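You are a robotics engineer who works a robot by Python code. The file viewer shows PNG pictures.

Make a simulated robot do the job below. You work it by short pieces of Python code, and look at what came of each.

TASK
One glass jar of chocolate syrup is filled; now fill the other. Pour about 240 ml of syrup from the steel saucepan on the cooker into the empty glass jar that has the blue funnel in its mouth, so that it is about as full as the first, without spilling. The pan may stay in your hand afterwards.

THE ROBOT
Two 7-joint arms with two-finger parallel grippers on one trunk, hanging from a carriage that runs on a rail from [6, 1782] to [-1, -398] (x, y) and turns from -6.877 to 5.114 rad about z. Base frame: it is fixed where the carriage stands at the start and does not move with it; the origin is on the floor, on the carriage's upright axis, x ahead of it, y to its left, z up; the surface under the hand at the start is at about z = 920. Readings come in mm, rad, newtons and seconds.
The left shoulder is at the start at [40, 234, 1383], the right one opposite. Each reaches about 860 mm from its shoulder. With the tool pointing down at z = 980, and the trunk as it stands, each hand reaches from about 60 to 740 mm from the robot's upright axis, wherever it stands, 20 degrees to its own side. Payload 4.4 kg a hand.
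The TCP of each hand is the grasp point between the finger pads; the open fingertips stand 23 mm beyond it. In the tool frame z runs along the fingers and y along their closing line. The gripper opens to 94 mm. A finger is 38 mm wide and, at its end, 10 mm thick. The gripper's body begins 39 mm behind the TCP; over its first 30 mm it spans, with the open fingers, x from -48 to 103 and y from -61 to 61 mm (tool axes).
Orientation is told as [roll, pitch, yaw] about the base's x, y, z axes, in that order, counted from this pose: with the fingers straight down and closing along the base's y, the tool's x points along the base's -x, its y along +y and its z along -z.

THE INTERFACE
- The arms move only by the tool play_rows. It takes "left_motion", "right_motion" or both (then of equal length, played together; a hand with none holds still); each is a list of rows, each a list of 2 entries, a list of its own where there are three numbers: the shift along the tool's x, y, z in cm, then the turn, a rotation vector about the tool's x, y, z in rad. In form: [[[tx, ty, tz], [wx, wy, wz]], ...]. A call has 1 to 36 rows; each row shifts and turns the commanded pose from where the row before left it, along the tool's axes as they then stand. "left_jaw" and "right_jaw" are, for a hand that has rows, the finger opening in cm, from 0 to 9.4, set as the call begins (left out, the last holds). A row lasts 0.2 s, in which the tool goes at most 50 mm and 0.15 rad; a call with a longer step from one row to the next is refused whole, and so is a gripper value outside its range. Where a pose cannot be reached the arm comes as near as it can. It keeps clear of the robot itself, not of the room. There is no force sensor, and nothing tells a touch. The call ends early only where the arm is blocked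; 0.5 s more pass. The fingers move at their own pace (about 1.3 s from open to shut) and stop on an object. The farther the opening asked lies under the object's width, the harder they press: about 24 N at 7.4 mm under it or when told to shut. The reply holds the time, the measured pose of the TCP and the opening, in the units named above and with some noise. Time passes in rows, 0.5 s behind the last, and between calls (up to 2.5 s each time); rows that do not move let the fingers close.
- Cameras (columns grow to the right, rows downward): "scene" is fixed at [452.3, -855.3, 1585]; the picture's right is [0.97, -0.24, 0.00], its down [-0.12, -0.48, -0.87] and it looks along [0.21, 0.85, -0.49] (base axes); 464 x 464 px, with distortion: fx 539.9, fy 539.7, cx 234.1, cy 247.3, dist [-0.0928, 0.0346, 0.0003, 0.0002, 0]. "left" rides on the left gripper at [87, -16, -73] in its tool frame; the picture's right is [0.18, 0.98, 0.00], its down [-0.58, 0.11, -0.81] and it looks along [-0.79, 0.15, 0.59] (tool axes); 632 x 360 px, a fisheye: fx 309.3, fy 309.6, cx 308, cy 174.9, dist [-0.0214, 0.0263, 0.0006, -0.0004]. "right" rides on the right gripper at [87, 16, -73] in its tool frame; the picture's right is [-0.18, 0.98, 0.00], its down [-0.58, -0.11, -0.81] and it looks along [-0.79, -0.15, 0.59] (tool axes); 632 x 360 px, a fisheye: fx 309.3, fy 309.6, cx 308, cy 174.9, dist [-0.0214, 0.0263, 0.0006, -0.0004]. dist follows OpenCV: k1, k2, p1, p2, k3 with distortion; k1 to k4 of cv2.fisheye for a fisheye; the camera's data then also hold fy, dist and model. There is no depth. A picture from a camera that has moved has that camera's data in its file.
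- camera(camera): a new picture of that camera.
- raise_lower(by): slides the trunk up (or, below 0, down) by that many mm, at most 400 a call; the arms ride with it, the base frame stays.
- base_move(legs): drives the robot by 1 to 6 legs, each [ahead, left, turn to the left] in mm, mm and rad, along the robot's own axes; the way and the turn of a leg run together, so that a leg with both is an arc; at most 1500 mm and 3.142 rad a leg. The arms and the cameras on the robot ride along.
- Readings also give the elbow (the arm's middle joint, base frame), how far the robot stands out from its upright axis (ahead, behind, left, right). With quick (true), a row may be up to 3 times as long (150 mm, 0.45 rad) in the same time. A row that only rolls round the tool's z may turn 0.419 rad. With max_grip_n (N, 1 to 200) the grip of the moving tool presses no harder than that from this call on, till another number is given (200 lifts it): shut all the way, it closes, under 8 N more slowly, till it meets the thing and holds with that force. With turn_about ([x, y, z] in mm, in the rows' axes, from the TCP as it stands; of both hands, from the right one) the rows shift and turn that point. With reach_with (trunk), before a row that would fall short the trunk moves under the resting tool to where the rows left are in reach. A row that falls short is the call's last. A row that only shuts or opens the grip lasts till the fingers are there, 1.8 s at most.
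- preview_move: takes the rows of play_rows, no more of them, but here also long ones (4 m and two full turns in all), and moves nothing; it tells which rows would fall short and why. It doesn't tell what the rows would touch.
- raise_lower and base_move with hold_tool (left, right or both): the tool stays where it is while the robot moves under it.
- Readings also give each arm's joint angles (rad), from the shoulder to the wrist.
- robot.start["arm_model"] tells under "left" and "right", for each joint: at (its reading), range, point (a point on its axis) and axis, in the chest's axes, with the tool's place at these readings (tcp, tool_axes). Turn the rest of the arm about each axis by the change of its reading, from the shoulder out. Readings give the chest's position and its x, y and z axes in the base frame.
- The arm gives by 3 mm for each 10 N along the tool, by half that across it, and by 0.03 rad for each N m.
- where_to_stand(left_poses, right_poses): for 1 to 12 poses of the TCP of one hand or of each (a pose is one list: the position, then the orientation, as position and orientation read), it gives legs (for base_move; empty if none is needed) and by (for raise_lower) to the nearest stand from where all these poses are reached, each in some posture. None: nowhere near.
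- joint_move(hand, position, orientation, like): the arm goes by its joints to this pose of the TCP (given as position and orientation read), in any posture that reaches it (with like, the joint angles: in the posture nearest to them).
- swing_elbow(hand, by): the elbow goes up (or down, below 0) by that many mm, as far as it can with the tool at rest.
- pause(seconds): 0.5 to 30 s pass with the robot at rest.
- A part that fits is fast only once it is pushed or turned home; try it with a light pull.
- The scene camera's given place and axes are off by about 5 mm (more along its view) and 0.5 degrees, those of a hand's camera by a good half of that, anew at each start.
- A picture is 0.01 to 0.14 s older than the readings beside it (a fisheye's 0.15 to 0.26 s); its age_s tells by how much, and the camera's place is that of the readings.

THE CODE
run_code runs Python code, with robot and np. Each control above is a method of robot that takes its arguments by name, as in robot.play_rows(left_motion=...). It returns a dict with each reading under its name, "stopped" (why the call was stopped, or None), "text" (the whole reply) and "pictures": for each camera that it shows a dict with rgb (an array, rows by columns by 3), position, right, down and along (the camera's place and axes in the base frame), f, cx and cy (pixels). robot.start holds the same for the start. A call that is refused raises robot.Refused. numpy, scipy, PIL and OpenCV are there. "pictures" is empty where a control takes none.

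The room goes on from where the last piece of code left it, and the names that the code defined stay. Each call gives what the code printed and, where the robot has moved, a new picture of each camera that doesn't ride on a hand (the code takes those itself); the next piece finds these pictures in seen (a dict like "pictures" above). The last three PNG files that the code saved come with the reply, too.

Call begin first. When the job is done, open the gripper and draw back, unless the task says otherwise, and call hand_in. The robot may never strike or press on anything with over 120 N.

Request:
begin()

```text
The code runs in /workdir/runs/start0.
clock: 0.0
left_position: [447.0, 57.7, 1310.4]
left_orientation: [0.0, 0.0, 0.001]
left_gripper_width: 93.8
left_joint angles: [1.644, 0.464, -1.398, 1.934, 1.707, -1.738, 1.489]
left_elbow: [389.1, 374.5, 1412.9]
right_position: [548.4, -292.7, 1343.4]
right_orientation: [-0.001, 0.001, 0.0]
right_gripper_width: 94.0
right_joint angles: [1.494, 0.812, -1.107, 1.635, -1.6, 1.983, -2.337]
right_elbow: [317.0, -487.5, 1373.9]
trunk travel left (down, up): [-600.0, 170.0]
robot x, y, heading: [0.7, -1.5, -0.002]
stands out: [603.0, 94.0, 441.0, 569.0]
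chest position: [-0.5, -1.2, 1383.8]
chest axes: [[1.0, 0.0, 0.0], [0.0, 1.0, 0.0], [0.0, 0.0, 1.0]]
at 0 s; pictures: scene
```

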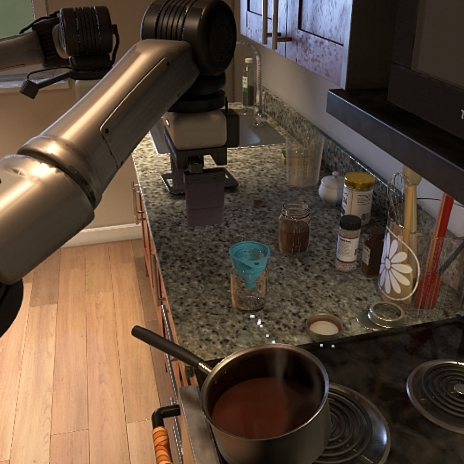

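```python
from PIL import Image
import cv2, json
print({k:v for k,v in robot.start.items() if k not in ('pictures','text')})
def save(p,name,s=2):
    im=Image.fromarray(p['rgb']); im=im.resize((int(im.width*s),int(im.height*s)),Image.LANCZOS); im.save(name)
P={}
for c in ['scene','left','right']:
    r=robot.camera(camera=c); p=r['pictures'][c]; P[c]=p
    print(c,{k:v for k,v in p.items() if k!='rgb'})
    save(p,c+'.png',2.5 if c=='scene' else 2)
```

```text
{'stopped': None, 'clock': 0.0, 'left_position': [447.0, 57.7, 1310.4], 'left_orientation': [0.0, 0.0, 0.001], 'left_gripper_width': 93.8, 'left_joint angles': [1.644, 0.464, -1.398, 1.934, 1.707, -1.738, 1.489], 'left_elbow': [389.1, 374.5, 1412.9], 'right_position': [548.4, -292.7, 1343.4], 'right_orientation': [-0.001, 0.001, 0.0], 'right_gripper_width': 94.0, 'right_joint angles': [1.494, 0.812, -1.107, 1.635, -1.6, 1.983, -2.337], 'right_elbow': [317.0, -487.5, 1373.9], 'trunk travel left (down, up)': [-600.0, 170.0], 'robot x, y, heading': [0.7, -1.5, -0.002], 'stands out': [603.0, 94.0, 441.0, 569.0], 'chest position': [-0.5, -1.2, 1383.8], 'chest axes': [[1.0, 0.0, 0.0], [0.0, 1.0, 0.0], [0.0, 0.0, 1.0]], 'arm_model': {'left': {'at': [1.64427, 0.46408, -1.39836, 1.9333, 1.70658, -1.73835, 1.48789], 'range': [[-1.15192, 2.96706], [-0.40143, 2.56563], [-2.56563, 2.56563], [0.03491, 2.51327], [-2.86234, 2.86234], [-2.00713, 2.00713], [-3.00197, 3.00197]], 'point': [[40.0, 161.4, 0.0], [40.0, 234.3, 0.0], [140.2, 284.6, 7.4], [387.3, 374.4, 31.0], [426.8, 275.4, 52.5], [445.2, 58.0, 89.5], [445.2, 58.0, 34.5]], 'axis': [[0.0, -1.0, 0.0], [-0.0734, 0.0, 0.9973], [-0.8918, -0.4476, -0.0656], [0.1489, -0.1534, -0.9769], [-0.0832, 0.9824, -0.167], [-0.9964, -0.0844, 0.0], [-0.0001, 0.0003, 1.0]], 'slides': [False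, False, False, False, False, False, False], 'tcp': [445.2, 57.9, -72.5], 'tool_axes': [[-1.0, -0.0016, -0.0001], [-0.0016, 1.0, -0.0003], [0.0001, -0.0003, -1.0]]}, 'right': {'at': [1.4947, 0.81175, -1.10654, 1.63537, -1.60117, 1.98252, -2.337], 'range': [[-1.15192, 2.96706], [-0.40143, 2.56563], [-2.56563, 2.56563], [0.03491, 2.51327], [-2.86234, 2.86234], [-2.00713, 2.00713], [-3.00197, 3.00197]], 'point': [[40.0, -161.4, 0.0], [40.0, -234.4, 0.0], [117.1, -315.9, -5.9], [318.3, -486.8, -7.2], [407.3, -439.3, 33.6], [547.8, -293.0, 122.1], [547.9, -293.1, 67.1]], 'axis': [[0.0, -1.0, 0.0], [-0.0761, 0.0, -0.9971], [0.6863, -0.7255, -0.0524], [-0.2558, -0.3081, 0.9163], [0.6352, 0.661, 0.3996], [-0.7207, 0.6933, -0.0012], [0.0004, -0.0013, -1.0]], 'slides': [False, False, False, False, False, False, False], 'tcp': [547.9, -293.3, -39.9], 'tool_axes': [[-1.0, -0.0001, -0.0004], [-0.0001, 1.0, -0.0013], [0.0004, -0.0013, -1.0]]}}}
scene {'position': array([ 452.3, -855.3, 1585. ]), 'right': array([ 0.9702, -0.2421,  0.    ]), 'down': array([-0.1187, -0.4757, -0.8716]), 'along': array([ 0.211 ,  0.8457, -0.4902]), 'f': 539.9, 'cx': 234.1, 'cy': 247.3, 'fy': 539.7, 'dist': array([-0.0928,  0.0346,  0.0003,  0.0002,  0.    ]), 'model': 'radial', 'age_s': 0.039}
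left {'position': array([ 358. ,   41.5, 1382. ]), 'right': array([-1.868e-01,  9.824e-01, -5.000e-04]), 'down': array([0.5815, 0.111 , 0.806 ]), 'along': array([ 0.7918,  0.1502, -0.5919]), 'f': 309.3, 'cx': 308.0, 'cy': 174.9, 'fy': 309.6, 'dist': array([-0.0214,  0.0263,  0.0006, -0.0004]), 'model': 'fisheye', 'age_s': 0.212}
right {'position': array([ 459.9, -276.6, 1415.7]), 'right': array([ 1.860e-01,  9.825e-01, -8.000e-04]), 'down': array([ 0.5807, -0.1093,  0.8067]), 'along': array([ 0.7925, -0.1505, -0.5909]), 'f': 309.3, 'cx': 308.0, 'cy': 174.9, 'fy': 309.6, 'dist': array([-0.0214,  0.0263,  0.0006, -0.0004]), 'model': 'fisheye', 'age_s': 0.237}
at 0 s; pictures: scene.png, left.png, right.png
```

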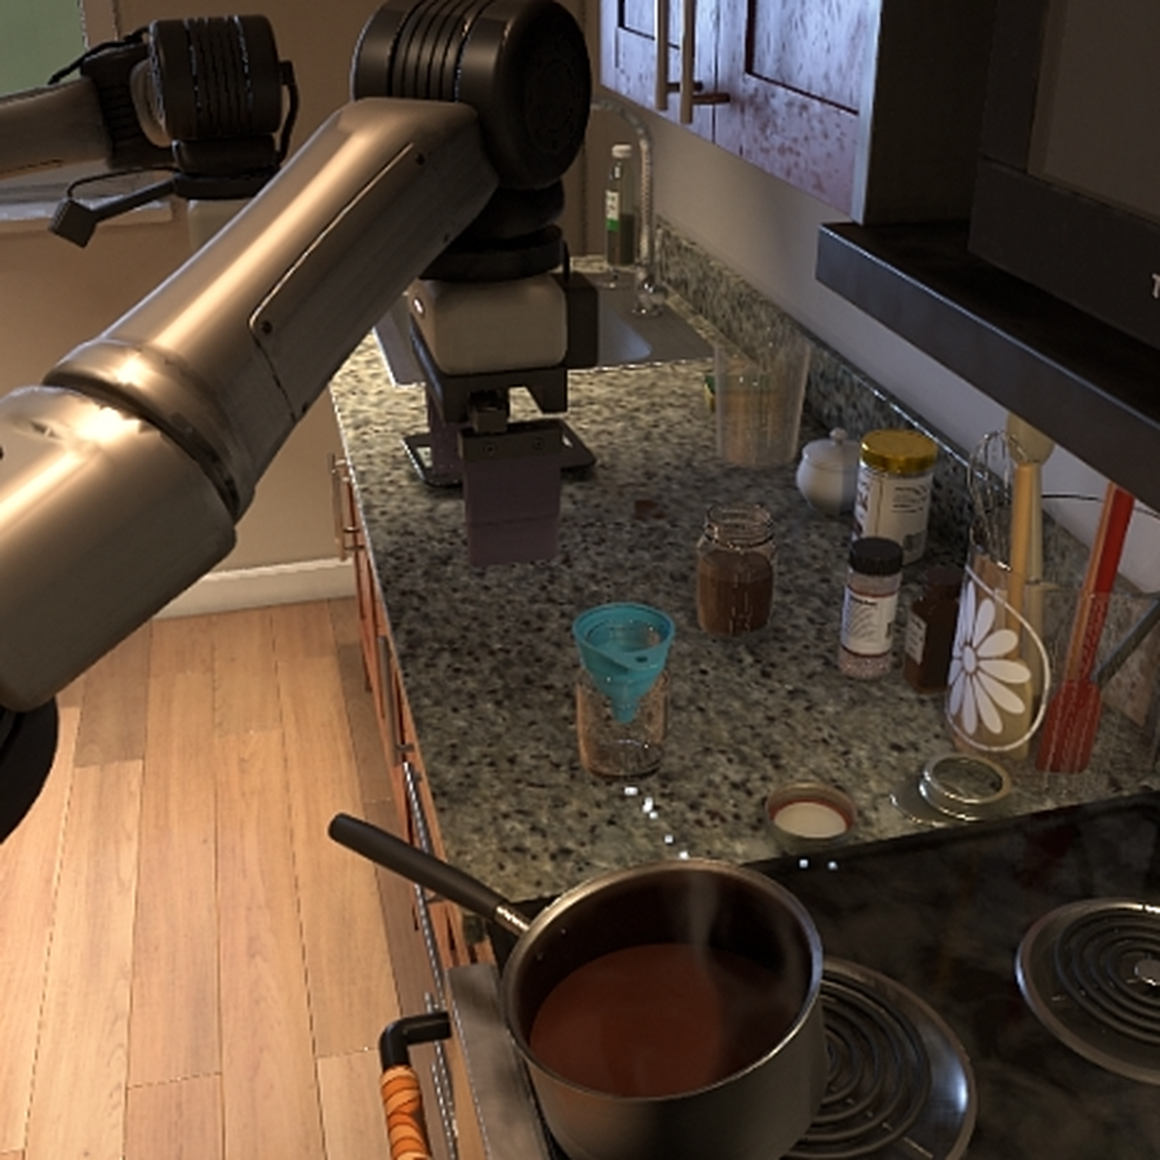

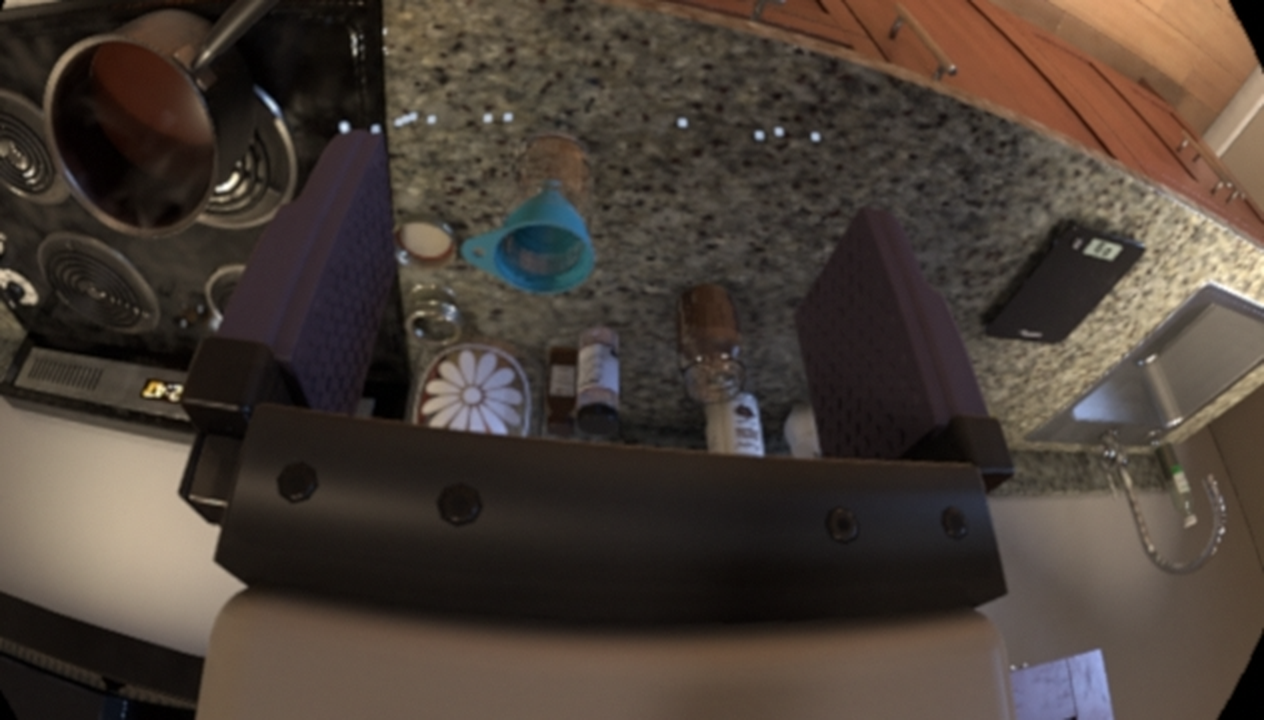

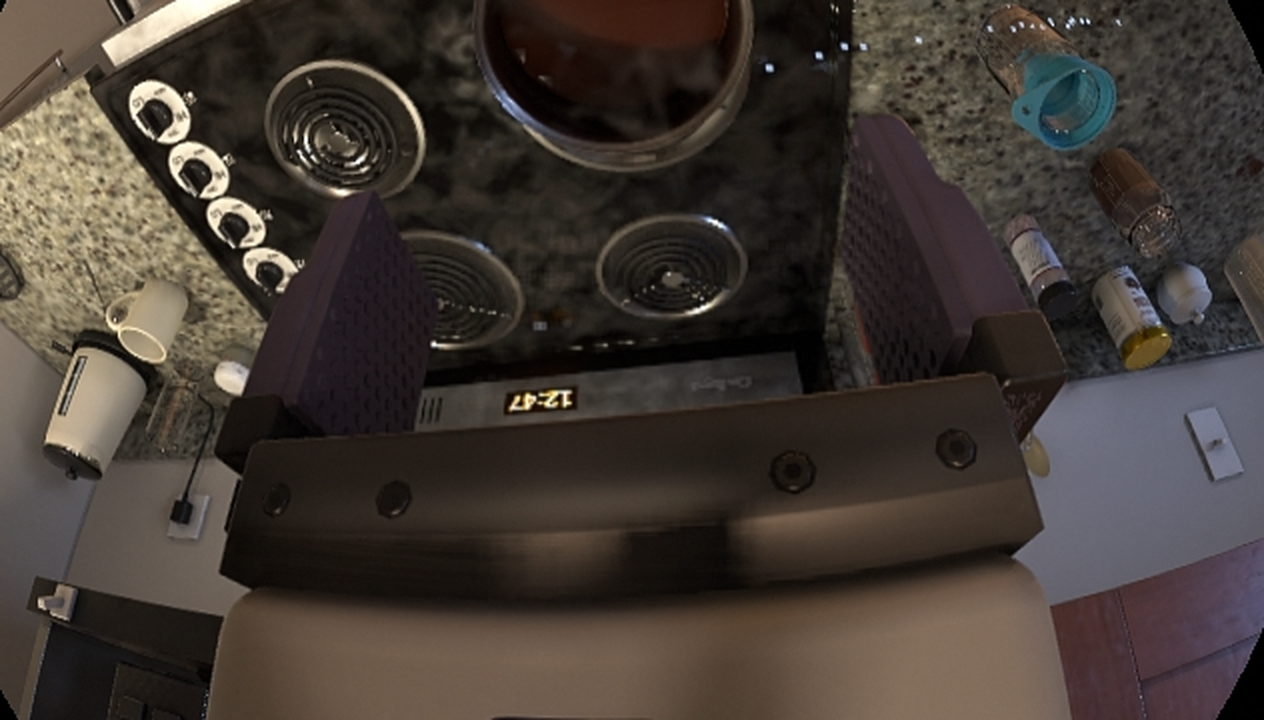

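```python
from scipy.spatial.transform import Rotation as Rot
from scipy.optimize import least_squares
from PIL import ImageDraw
np.set_printoptions(precision=3,suppress=True,linewidth=160)
def Kof(p): return np.array([[p['f'],0,p['cx']],[0,p.get('fy',p['f']),p['cy']],[0,0,1.]])
def Rc(p):
    M=np.array([p['right'],p['down'],p['along']],float).T
    u,s,vt=np.linalg.svd(M); return u@vt
def ray(p,uv):
    pts=np.array(uv,float).reshape(-1,1,2)
    if p['model']=='fisheye':
        xy=(pts.reshape(-1,2)-[p['cx'],p['cy']])/[p['f'],p['fy']]
        td=np.linalg.norm(xy,axis=1); th=td.copy(); k=p['dist']
        for i in range(20):
            f=th*(1+k[0]*th**2+k[1]*th**4+k[2]*th**6+k[3]*th**8)-td
            df=1+3*k[0]*th**2+5*k[1]*th**4+7*k[2]*th**6+9*k[3]*th**8
            th-=f/df
        d=np.c_[xy/np.maximum(td,1e-9)[:,None]*np.sin(th)[:,None],np.cos(th)]
    else:
        n=cv2.undistortPoints(pts,Kof(p),np.array(p['dist'])).reshape(-1,2)
        d=np.c_[n,np.ones(len(n))]
    d=d@Rc(p).T; d/=np.linalg.norm(d,axis=1)[:,None]
    return d[0] if np.ndim(uv)==1 else d
def proj(p,X):
    one=np.ndim(X)==1
    c=(np.array(X,float).reshape(-1,3)-p['position'])@Rc(p)
    if p['model']=='fisheye':
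        r=np.linalg.norm(c[:,:2],axis=1); th=np.arctan2(r,c[:,2]); k=p['dist']
        td=th*(1+k[0]*th**2+k[1]*th**4+k[2]*th**6+k[3]*th**8)
        uv=c[:,:2]/np.maximum(r,1e-9)[:,None]*td[:,None]*[p['f'],p['fy']]+[p['cx'],p['cy']]
    else:
        uv=cv2.projectPoints(c,np.zeros(3),np.zeros(3),Kof(p),np.array(p['dist']))[0].reshape(-1,2)
    return uv[0] if one else uv
def onz(p,uv,z):
    d=ray(p,uv); 
    t=(z-p['position'][2])/d[...,2]
    return p['position']+d*np.asarray(t)[...,None]
def tri(obs):
    A=np.zeros((3,3));b=np.zeros(3)
    for p,uv in obs:
        d=ray(p,uv);M=np.eye(3)-np.outer(d,d);A+=M;b+=M@p['position']
    X=np.linalg.solve(A,b)
    return X,[np.round(proj(p,X)-uv,1) for p,uv in obs]
def crop(p,box,name,s=6,grid=10,pts=None,gam=1.0,curves=None):
    x0,y0,x1,y1=box
    a=p['rgb']
    if gam!=1: a=(255*(a/255.)**gam).astype(np.uint8)
    im=Image.fromarray(a).crop(box).resize((int((x1-x0)*s),int((y1-y0)*s)),Image.BICUBIC)
    d=ImageDraw.Draw(im)
    if grid:
        for x in range((x0//grid+1)*grid,x1,grid):
            X=(x-x0+.5)*s; d.line([X,0,X,8],fill='yellow'); d.text((X-8,10),str(x),fill='yellow')
            for y in range((y0//grid+1)*grid,y1,grid):
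                Y=(y-y0+.5)*s; d.point([X,Y],fill='yellow');d.point([X+1,Y],fill='yellow')
        for y in range((y0//grid+1)*grid,y1,grid):
            Y=(y-y0+.5)*s; d.line([0,Y,8,Y],fill='yellow'); d.text((10,Y-5),str(y),fill='yellow')
    if pts is not None:
        for u,v in np.array(pts).reshape(-1,2):
            X=(u-x0+.5)*s;Y=(v-y0+.5)*s; d.ellipse([X-1.5,Y-1.5,X+1.5,Y+1.5],fill='lime')
    if curves is not None:
        for c,col in zip(curves,['lime','magenta','cyan','red','yellow','orange']*5):
            d.line([((u-x0+.5)*s,(v-y0+.5)*s) for u,v in c],fill=col)
    im.save(name); return im
crop(P['scene'],(120,310,340,464),'a.png',5,gam=.7)
crop(P['scene'],(210,190,330,320),'b.png',8,gam=.7)
crop(P['left'],(10,0,390,210),'c.png',4,grid=20,gam=.7)
```

```text
at 0 s; pictures: a.png, b.png, c.png
```

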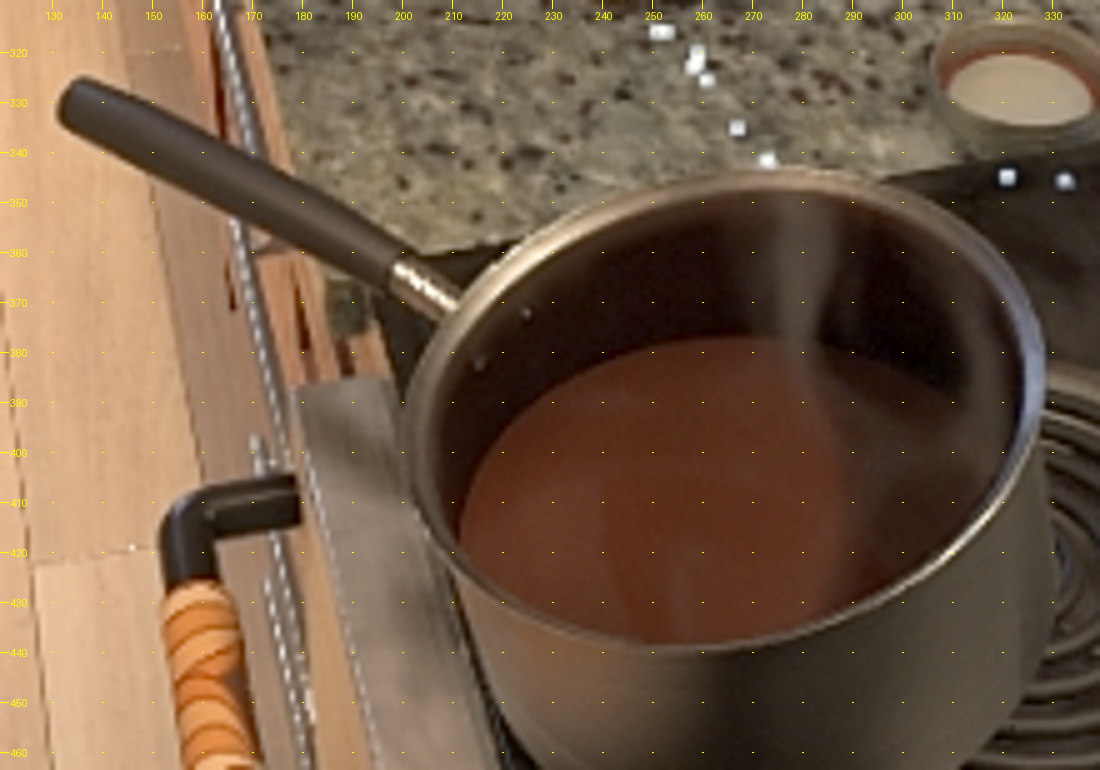

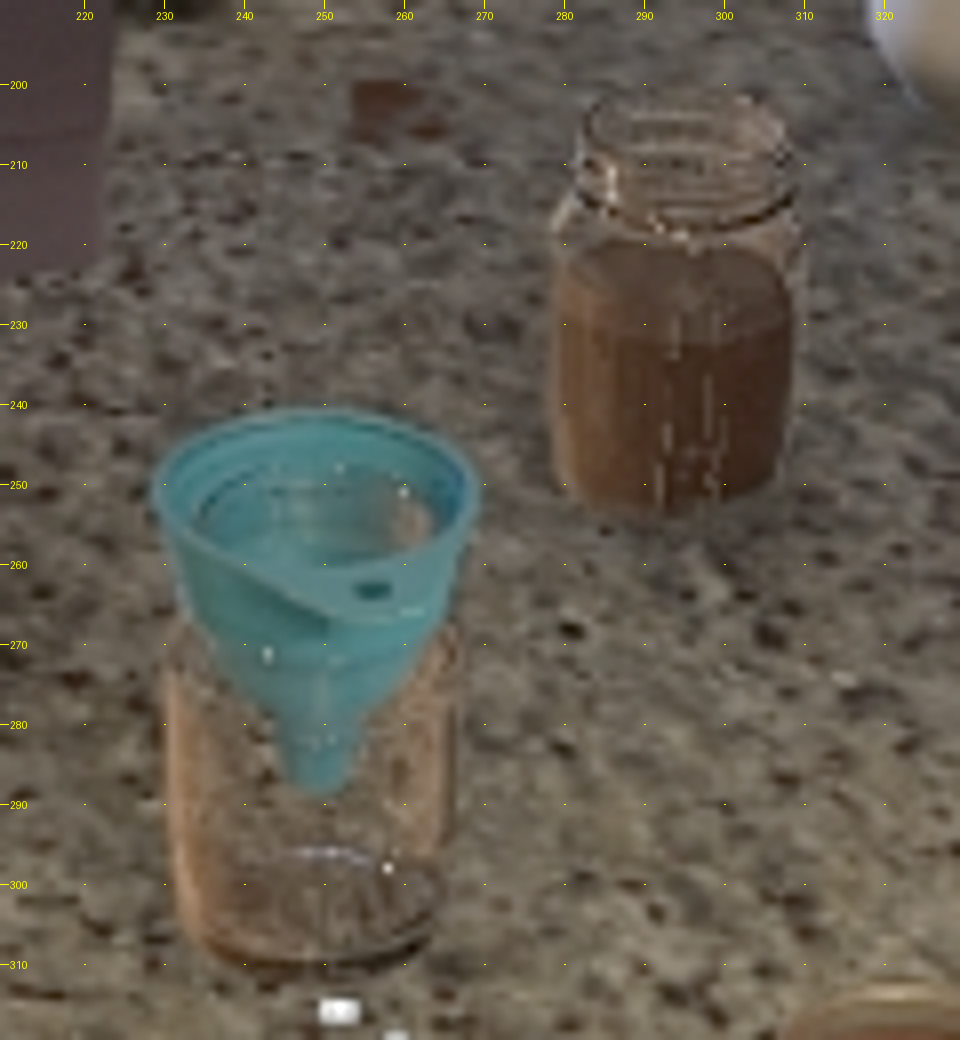

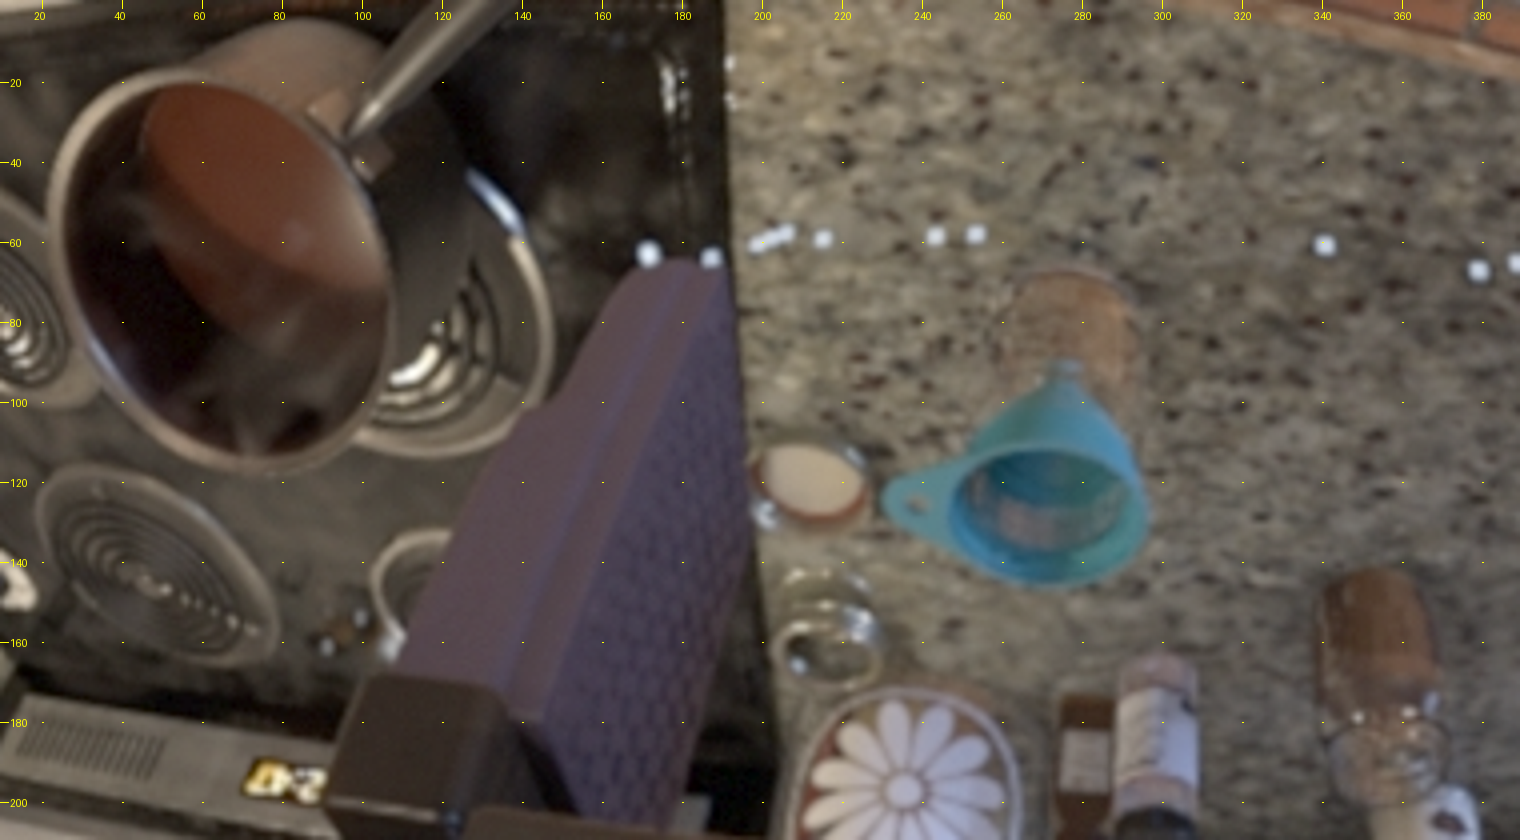

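```python
crop(P['right'],(225,0,395,100),'a.png',7,gam=.7)
crop(P['right'],(480,0,610,140),'b.png',7,gam=.7)
def circ(c,r,n=120,ax=None):
    t=np.linspace(0,2*np.pi,n)
    return np.array(c)+r*np.c_[np.cos(t),np.sin(t),0*t]
def fitcirc(obs,x0):
    def res(x):
        out=[]
        for p,uvs in obs:
            C=proj(p,circ(x[:3],x[3],1500))
            for uv in uvs:
                dd=np.linalg.norm(C-uv,axis=1); i=dd.argmin()
                t=C[(i+1)%1500]-C[i-1]; t/=np.linalg.norm(t)+1e-9
                e=np.array(uv)-C[i]; out.append(t[0]*e[1]-t[1]*e[0])
        return out
    r=least_squares(res,x0,diff_step=1e-4); return r.x,np.round(r.fun,1)
S0=P['scene'];L0=P['left'];R0=P['right']
pan_s=[(200.3,398),(210,371.5),(230,354.5),(250,346),(272,343),(300,347.5),(320,362),(328.7,386),(322,407),(300,428),(280,437),(252,440.5),(230,437),(210,423)]
pan_l=[(21.3,55),(30,28),(52,16.5),(80,23.5),(100,46),(108,78),(100,106),(74,117.5),(50,109),(30,86)]
print(fitcirc([(S0,pan_s),(L0,pan_l)],[600,-250,1030,85]))
fun_s=[(228.5,251),(235,243.7),(248.5,240.5),(262,243.5),(269.5,251),(235,258)]
fun_l=[(296.5,127),(290,114.5),(272,109.7),(273,146.5),(290,140),(255,142)]
print(fitcirc([(S0,fun_s),(L0,fun_l)],[700,30,1050,40]))
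print('tab hole',tri([(S0,(256,263.2)),(L0,(238.7,125.3))]))
print('spout',tri([(S0,(249.3,287.5)),(L0,(276,91))]))
print('lid',tri([(S0,(323.5,327.5)),(L0,(213,119.5))]))
print('jar mouth',tri([(S0,(295,206.5)),(L0,(357,189))]))
```

```text
(array([ 630.123, -307.802, 1030.314,   96.134]), array([-4.3, -7.6, -4.7, -0.9,  2.4,  5.9,  5.3,  0.5, -4.3, -4.4, -2. ,  1.1,  3.3,  1.5, -1.1,  0.4,  5.3,  7.1,  3.1, -4.2, -4.7,  3.2,  4.8,  2. ]))
(array([ 705.047,   49.6  , 1044.81 ,   40.996]), array([-1.4,  0.8,  2.2,  2.2,  2.2, -2.7, -0.8,  2.2,  1.3, -1.3, -2.8, -0.6]))
tab hole (array([ 706.256,   -1.702, 1045.943]), [array([-1.3,  1.6]), array([0.2, 2.5])])
spout (array([706.368,  50.499, 954.073]), [array([-2.2,  2.3]), array([0.2, 3.7])])
lid (array([826.423, -74.04 , 920.787]), [array([-1.7,  2. ]), array([0.2, 2.4])])
jar mouth (array([ 873.522,  245.965, 1029.775]), [array([-1.6,  3.3]), array([0.5, 4.2])])
at 0 s; pictures: a.png, b.png
```

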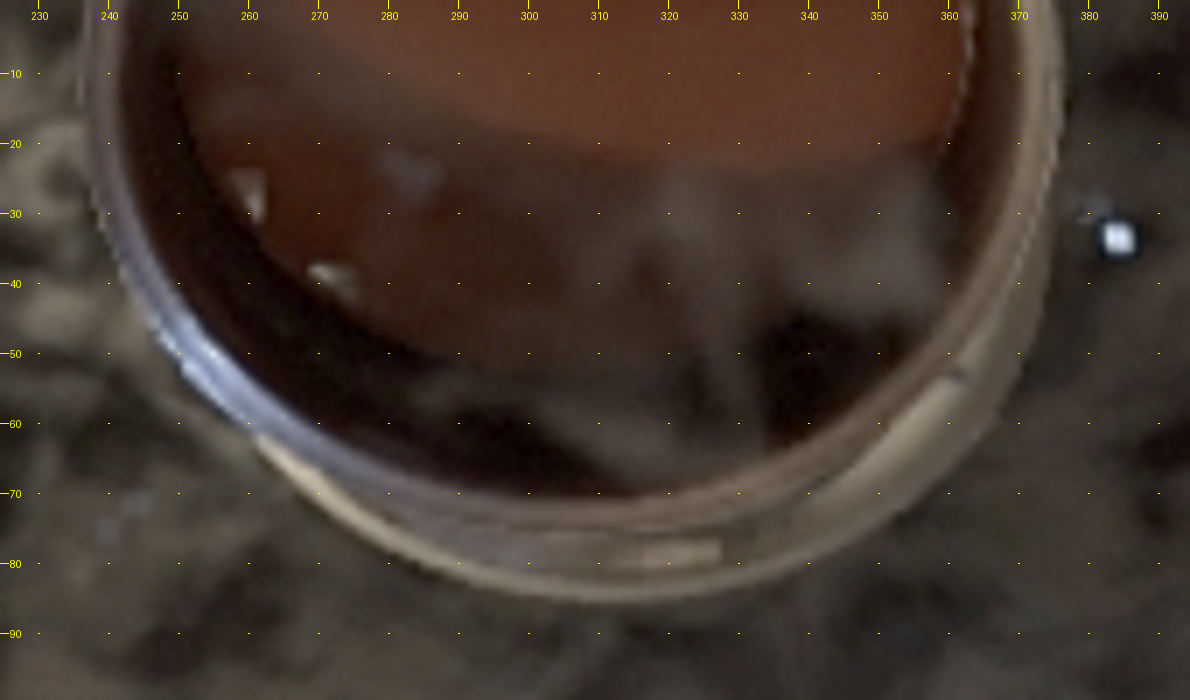

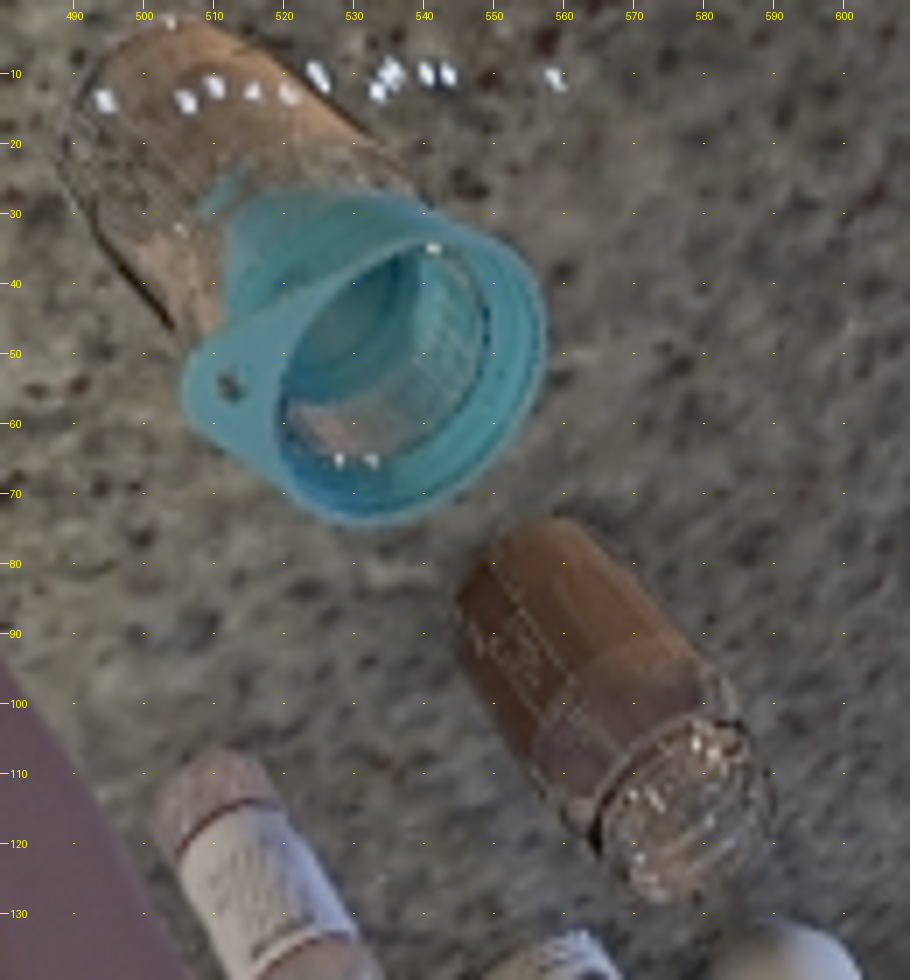

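```python
def circres(p,uvs,c,r,nrm=(0,0,1)):
    # residual (px, approx) of rays against circle
    n=np.array(nrm,float);n/=np.linalg.norm(n)
    a=np.cross(n,[0,1,0.01]);a/=np.linalg.norm(a);b=np.cross(n,a)
    t=np.linspace(0,2*np.pi,361)
    C=proj(p,np.array(c)+r*(np.outer(np.cos(t),a)+np.outer(np.sin(t),b)))
    A=C[:-1];D=C[1:]-A
    out=[]
    for uv in uvs:
        e=np.array(uv)-A; s=np.clip((e*D).sum(1)/(D*D).sum(1),0,1)
        dd=np.linalg.norm(e-s[:,None]*D,axis=1); i=dd.argmin()
        out.append(np.sign(D[i,0]*e[i,1]-D[i,1]*e[i,0])*dd[i])
    return out
def fitcirc(obs,x0,tilt=False):
    def res(x):
        n=(x[4],x[5],1) if tilt else (0,0,1)
        return np.concatenate([circres(p,u,x[:3],x[3],n) for p,u in obs])
    r=least_squares(res,list(x0)+([0.001,0.001] if tilt else [])); return r.x,np.round(r.fun,1)
pan_r=[(236,10),(239,31),(250,52),(270,68),(290,74.5),(310,75.5),(330,72),(350,61),(365,43),(374,15)]
for obs in ([(S0,pan_s),(L0,pan_l)],[(S0,pan_s),(R0,pan_r)],[(L0,pan_l),(R0,pan_r)],[(S0,pan_s),(L0,pan_l),(R0,pan_r)]):
    print(fitcirc(obs,[600,-250,1030,85])); print(fitcirc(obs,[600,-250,1030,85],True))
print('tab hole',tri([(S0,(256,263.2)),(L0,(238.7,125.3)),(R0,(512.5,54.7))]))
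print('tab hole',tri([(L0,(238.7,125.3)),(R0,(512.5,54.7))]))
print('tab hole',tri([(S0,(256,263.2)),(R0,(512.5,54.7))]))
R00=np.diag([-1.,1,-1])
def o2R(o): return Rot.from_euler('xyz',o).as_matrix()@R00
def R2o(R): return Rot.from_matrix(R@R00.T).as_euler('xyz')
```

```text
(array([ 630.127, -307.799, 1030.304,   96.135]), array([-4.3, -7.6, -4.7, -0.9,  2.4,  5.9,  5.3,  0.5, -4.3, -4.4, -2. ,  1.1,  3.3,  1.5, -1.1,  0.4,  5.3,  7.1,  3.1, -4.2, -4.7,  3.2,  4.8,  2. ]))
(array([ 629.259, -309.574, 1031.072,   93.306,   -0.195,    0.018]), array([-2. , -0.7, -0. ,  0.6,  0.9,  1.7,  1.5,  1.6,  0.9, -0.1, -0.3, -0.9, -0.7, -2.1,  1. ,  2.3,  2.1,  2.3,  1. , -1.6, -3. , -2.8, -1.4, -0.7]))
(array([ 631.494, -313.62 , 1035.656,   93.038]), array([-0.6, -4.8, -3. ,  0.1,  3. ,  5.9,  4.9, -0.1, -4.7, -3.9, -0.8,  2.9,  5.7,  4.6, -1.8, -1.9, -0.3,  0.9,  0.9,  0.7,  0.9, -0.1, -2. , -1.7]))
(array([ 629.077, -314.223, 1035.723,   90.349,   -0.176,   -0.019]), array([-0. , -0.3, -0.4,  0.2,  0.7,  2.1,  2.5,  2.1,  0.7, -0.7, -0.7, -0.4,  0.8,  0.3,  0.2, -0.1,  0.2, -0.3, -1.3, -1.9, -1.4, -1.2, -1.3,  0.5]))
(array([ 632.839, -314.448, 1023.583,   98.094]), array([-1.5, -1. ,  3.8,  6. ,  2.5, -4.2, -3.7,  4. ,  5.3,  2.2, -4.1, -3.1, -0.4,  1.5,  1.9,  1.8,  1.9,  0.5, -2. , -3.2]))
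(array([ 627.613, -313.738, 1026.568,   93.077,   -0.212,    0.024]), array([ 0.6,  0.8, -0.2,  0.3,  0.3, -0.5, -0.3, -0.7, -0.4, -0.4, -1. , -0.6,  0.6,  0.7,  0.2, -0.1,  0.5,  0.5, -0.3, -0.1]))
(array([ 630.285, -310.474, 1031.379,   95.6  ]), array([-3.7, -6.6, -3.8, -0.1,  3.1,  6.3,  5.4,  0.2, -5.1, -5.3, -2.7,  0.6,  3. ,  1.5, -2.3,  0.2,  6.3,  8.8,  5.1, -2.2, -3.8,  2.7,  3.9,  0.9, -1.2,
       -0.5,  1.5,  2.7,  2.5,  1.8,  1.4, -0.6, -3.7, -5.2]))
(array([ 628.154, -311.279, 1031.319,   92.608,   -0.19 ,    0.024]), array([-2.1, -0.2,  0.9,  1.8,  2.2,  3. ,  2.8,  2.4,  1.2, -0.1, -0.5, -1.2, -1.1, -2.5,  0.1,  1.5,  2. ,  2.9,  1.9, -0.3, -1.5, -2. , -1.4, -1.3,  0.4,
        0.4,  1. ,  0.5, -0.5, -1.3, -1.1, -1.5, -2.6, -2.3]))
tab hole (array([ 707.447,   -2.899, 1045.36 ]), [array([-0.5,  2.1]), array([-0.5,  2.7]), array([ 1.3, -0.7])])
tab hole (array([ 710.085,   -2.62 , 1039.694]), [array([0.2, 1.3]), array([-0.5, -1.3])])
tab hole (array([ 705.177,   -9.958, 1053.213]), [array([-0.5,  0.6]), array([0.3, 1. ])])
at 0 s; pictures: none, as the robot has not moved
```

```python
CMD={h:[np.array(robot.start[h+'_position'],float),o2R([0,0,0])] for h in ('left','right')}
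LAST={'r':robot.start}
def meas(h,r=None):
    r=r or LAST['r']; return np.array(r[h+'_position'],float),o2R(r[h+'_orientation'])
def rows_from(p,R,poses):
    rows=[]
    for q,Q in poses:
        rows.append([[float(v) for v in R.T@(q-p)/10],[float(v) for v in Rot.from_matrix(R.T@Q).as_rotvec()]]); p,R=q,Q
    return rows
def interp(p,R,q,Q,step=25,rstep=0.08,n=None,smooth=True,pivot=None):
    w=Rot.from_matrix(Q@R.T).as_rotvec()
    pv=np.zeros(3) if pivot is None else np.array(pivot,float)
    a=p+R@pv;b=q+Q@pv
    if n is None:
        n=int(np.ceil(max(np.linalg.norm(q-p)/step,np.linalg.norm(b-a)/step,np.linalg.norm(w)/rstep,1)*(1.57 if smooth else 1)))
    out=[]
    for i in range(1,n+1):
        s=i/n
        if smooth: s=(1-np.cos(np.pi*s))/2
        Ri=Rot.from_rotvec(w*s).as_matrix()@R
        out.append((a+(b-a)*s-Ri@pv,Ri))
    return out
def status(r,h):
    p,R=meas(h,r)
    print(h,'t',r['clock'],'pos',p,'ori',r[h+'_orientation'],'w',r[h+'_gripper_width'],'err',p-CMD[h][0],Rot.from_matrix(R@CMD[h][1].T).as_rotvec(),'stopped',r['stopped'])
def play(h,poses,jaw=None,quiet=False,**kw):
    for i in range(0,len(poses),36):
        ch=poses[i:i+36]
        args={h+'_motion':rows_from(*CMD[h],ch)}
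        if jaw is not None: args[h+'_jaw']=jaw
        r=robot.play_rows(**args,**kw); LAST['r']=r
        CMD[h]=[ch[-1][0].copy(),ch[-1][1].copy()]
        if r['stopped']:
            print('STOPPED',r['text']); CMD[h]=list(meas(h,r)); raise RuntimeError('stopped')
    if not quiet: status(r,h)
    return r
def goto(h,q,Q=None,jaw=None,step=30,rstep=0.09,n=None,pivot=None,smooth=True,**kw):
    if Q is None: Q=CMD[h][1]
    Q=np.array(Q,float)
    if Q.shape==(3,): Q=o2R(Q)
    return play(h,interp(*CMD[h],np.array(q,float),Q,step,rstep,n,smooth,pivot),jaw,**kw)
def prev(h,poses):
    r=robot.preview_move(**{h+'_motion':rows_from(*CMD[h],poses)}); print(r['text']); return r
def cam(c):
    return robot.camera(camera=c)['pictures'][c]
r=goto('right',[370,-300,1300],[0,0,0])
print(r['text'])
R1=cam('right'); save(R1,'a.png',2)
S1=cam('scene'); save(S1,'b.png',2)
```

```text
right t 2.5 pos [ 371.3 -301.6 1298.4] ori [-0.001, 0.0, 0.0] w 94.0 err [ 1.3 -1.6 -1.6] [-0.001  0.     0.   ] stopped None
clock: 2.5
left_position: [447.1, 57.8, 1310.4]
left_orientation: [0.0, 0.0, 0.001]
left_gripper_width: 93.8
left_joint angles: [1.648, 0.463, -1.395, 1.93, 1.712, -1.744, 1.487]
left_elbow: [385.4, 373.4, 1412.4]
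right_position: [371.3, -301.6, 1298.4]
right_orientation: [-0.001, 0.0, 0.0]
right_gripper_width: 94.0
right_joint angles: [1.613, 1.204, -1.346, 2.297, -1.382, 1.758, -2.028]
right_elbow: [202.1, -570.8, 1392.5]
right joints allow a turn about the tool's z of: [5.061, -0.873]
trunk travel left (down, up): [-600.0, 170.0]
robot x, y, heading: [0.7, -1.5, -0.002]
stands out: [493.0, 94.0, 441.0, 644.0]
chest position: [-0.9, -0.0, 1380.0]
chest axes: [[1.0, 0.0, 0.0], [0.0, 1.0, 0.0], [0.0, 0.0, 1.0]]
at 2 s; pictures: scene, a.png, b.png
```

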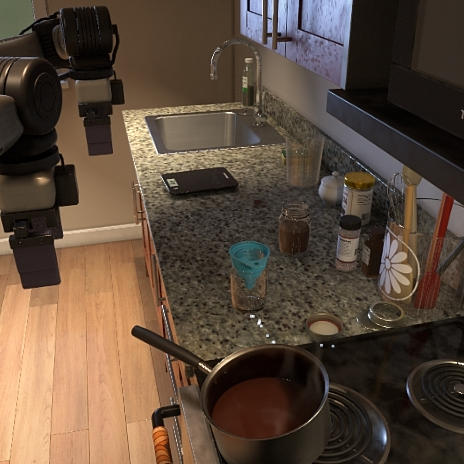

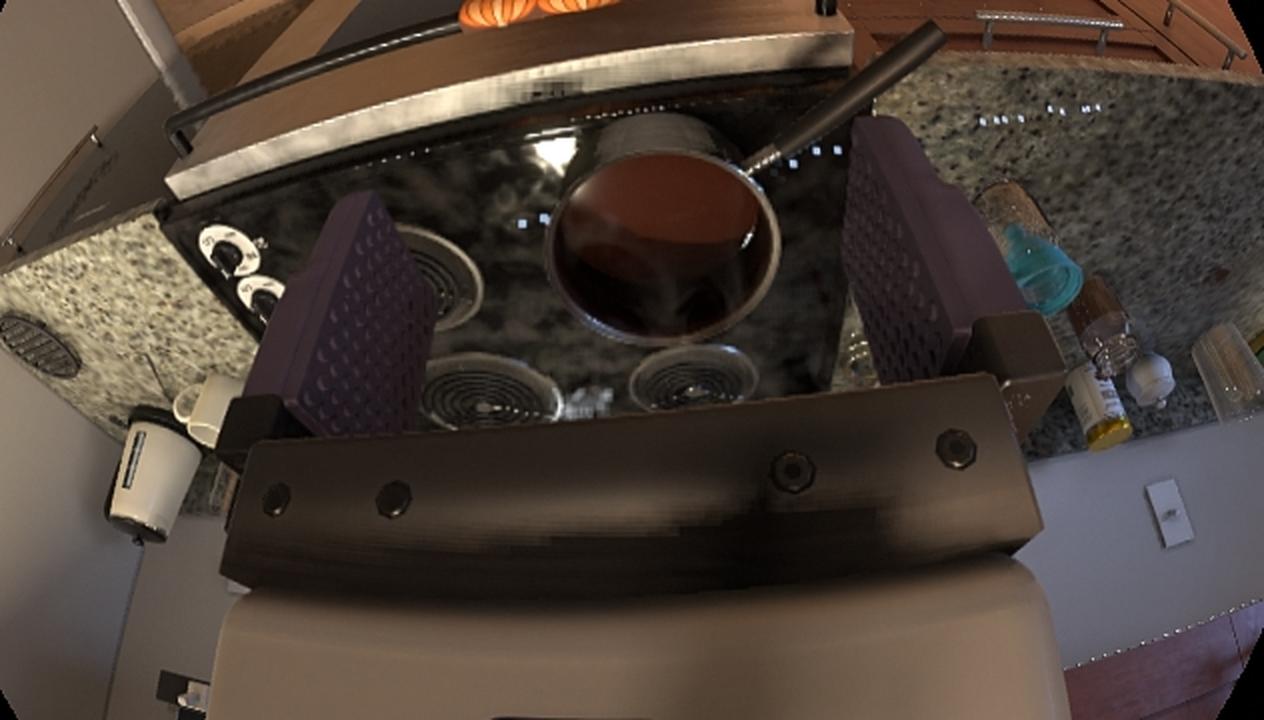

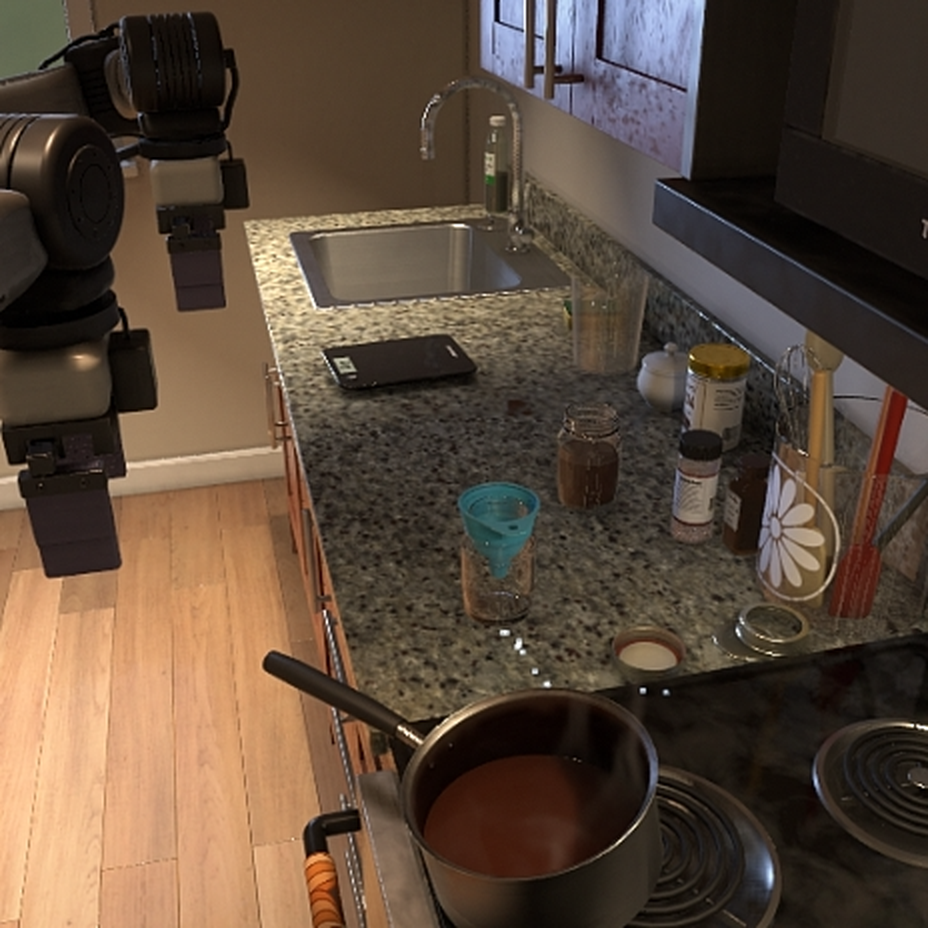

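```python
crop(R1,(260,0,490,185),'a.png',6,gam=.6)
print('end',tri([(S1,(133.2,329.5)),(R1,(469.5,13.5))]))
print('ferrule',tri([(S1,(198.5,364.5)),(R1,(389,75))]))
print('root',tri([(L0,(96,36)),(R1,(372,85))]))
```

```text
end (array([ 460.979,  -99.733, 1007.891]), [array([-0.5,  0.7]), array([0.6, 1. ])])
ferrule (array([ 553.968, -214.196, 1008.674]), [array([-0.3,  0.5]), array([0.3, 0.5])])
root (array([ 574.594, -240.139, 1004.066]), [array([ 0.4, -1.4]), array([-0.1,  1.4])])
at 2 s; pictures: a.png
```

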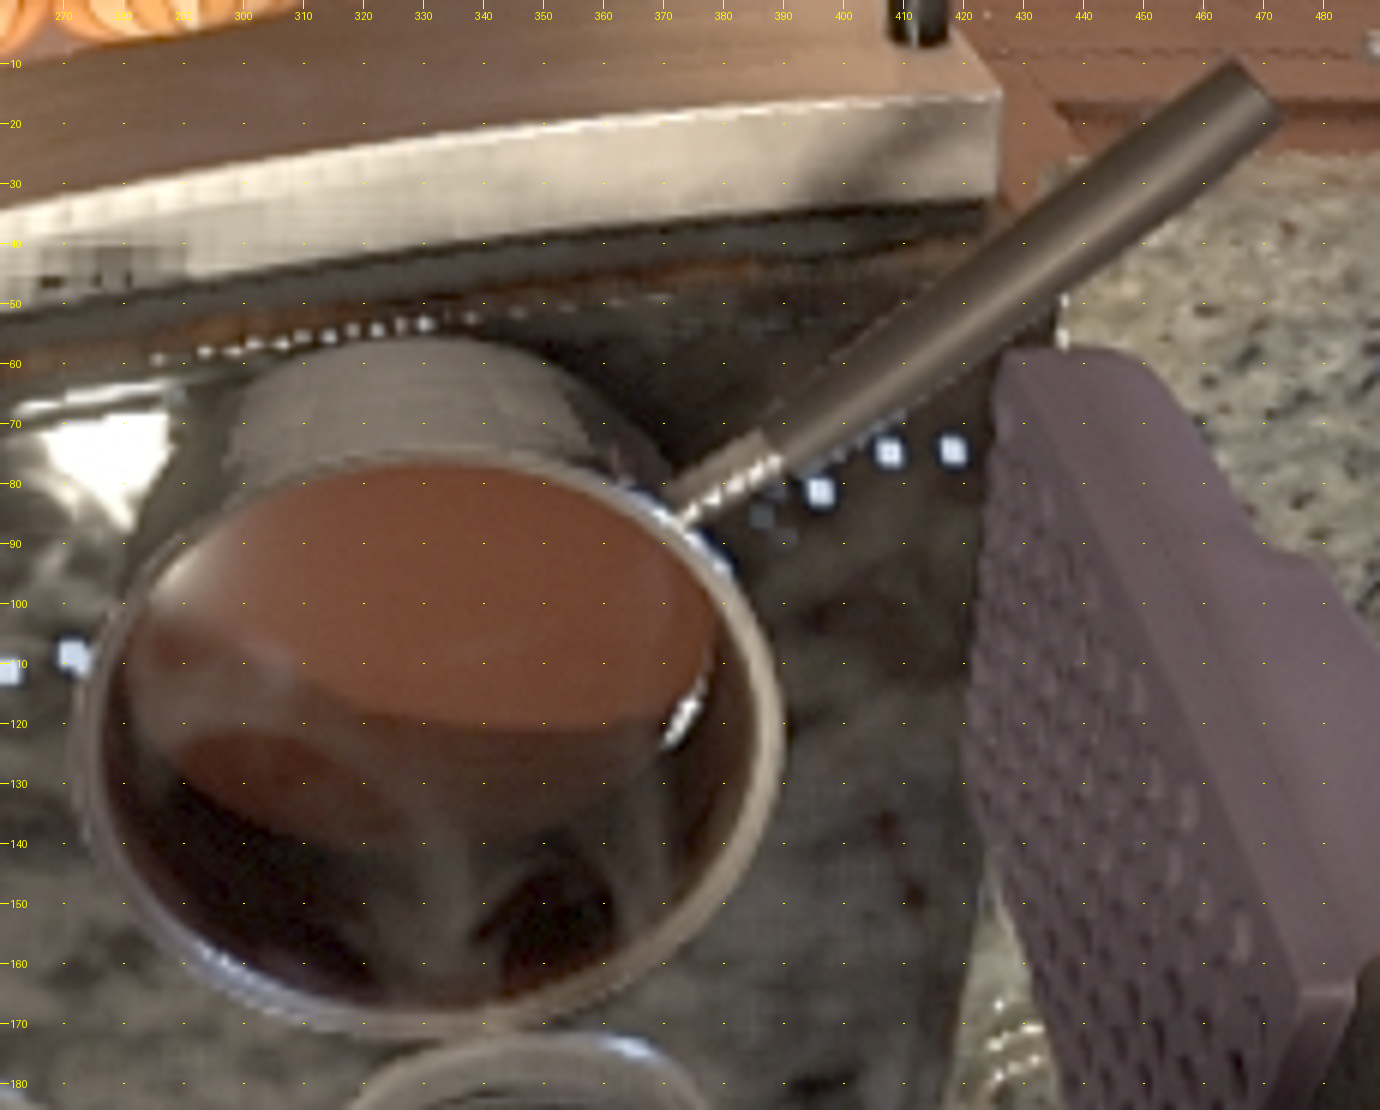

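```python
r=goto('left',[470,200,1200],[0,0,-0.35])
L1=cam('left')
r=goto('right',[390,-330,1140],[0,0,0.45])
R2=cam('right')
r=goto('right',[400,-130,1150],[0,0,-0.35])
R3=cam('right')
save(L1,'a.png',2);save(R2,'b.png',2);save(R3,'c.png',2)
```

```text
left t 5.0 pos [ 469.7  199.7 1200.1] ori [-0.003, 0.0, -0.347] w 93.8 err [-0.3 -0.3  0.1] [-0.003  0.001  0.003] stopped None
right t 7.2 pos [ 388.3 -330.6 1138.2] ori [-0.002, 0.004, 0.452] w 94.0 err [-1.7 -0.6 -1.8] [-0.004  0.003  0.002] stopped None
right t 10.2 pos [ 400.2 -130.9 1148.3] ori [0.0, 0.003, -0.347] w 94.0 err [ 0.2 -0.9 -1.7] [0.001 0.003 0.003] stopped None
at 10 s; pictures: scene, a.png, b.png, c.png
```

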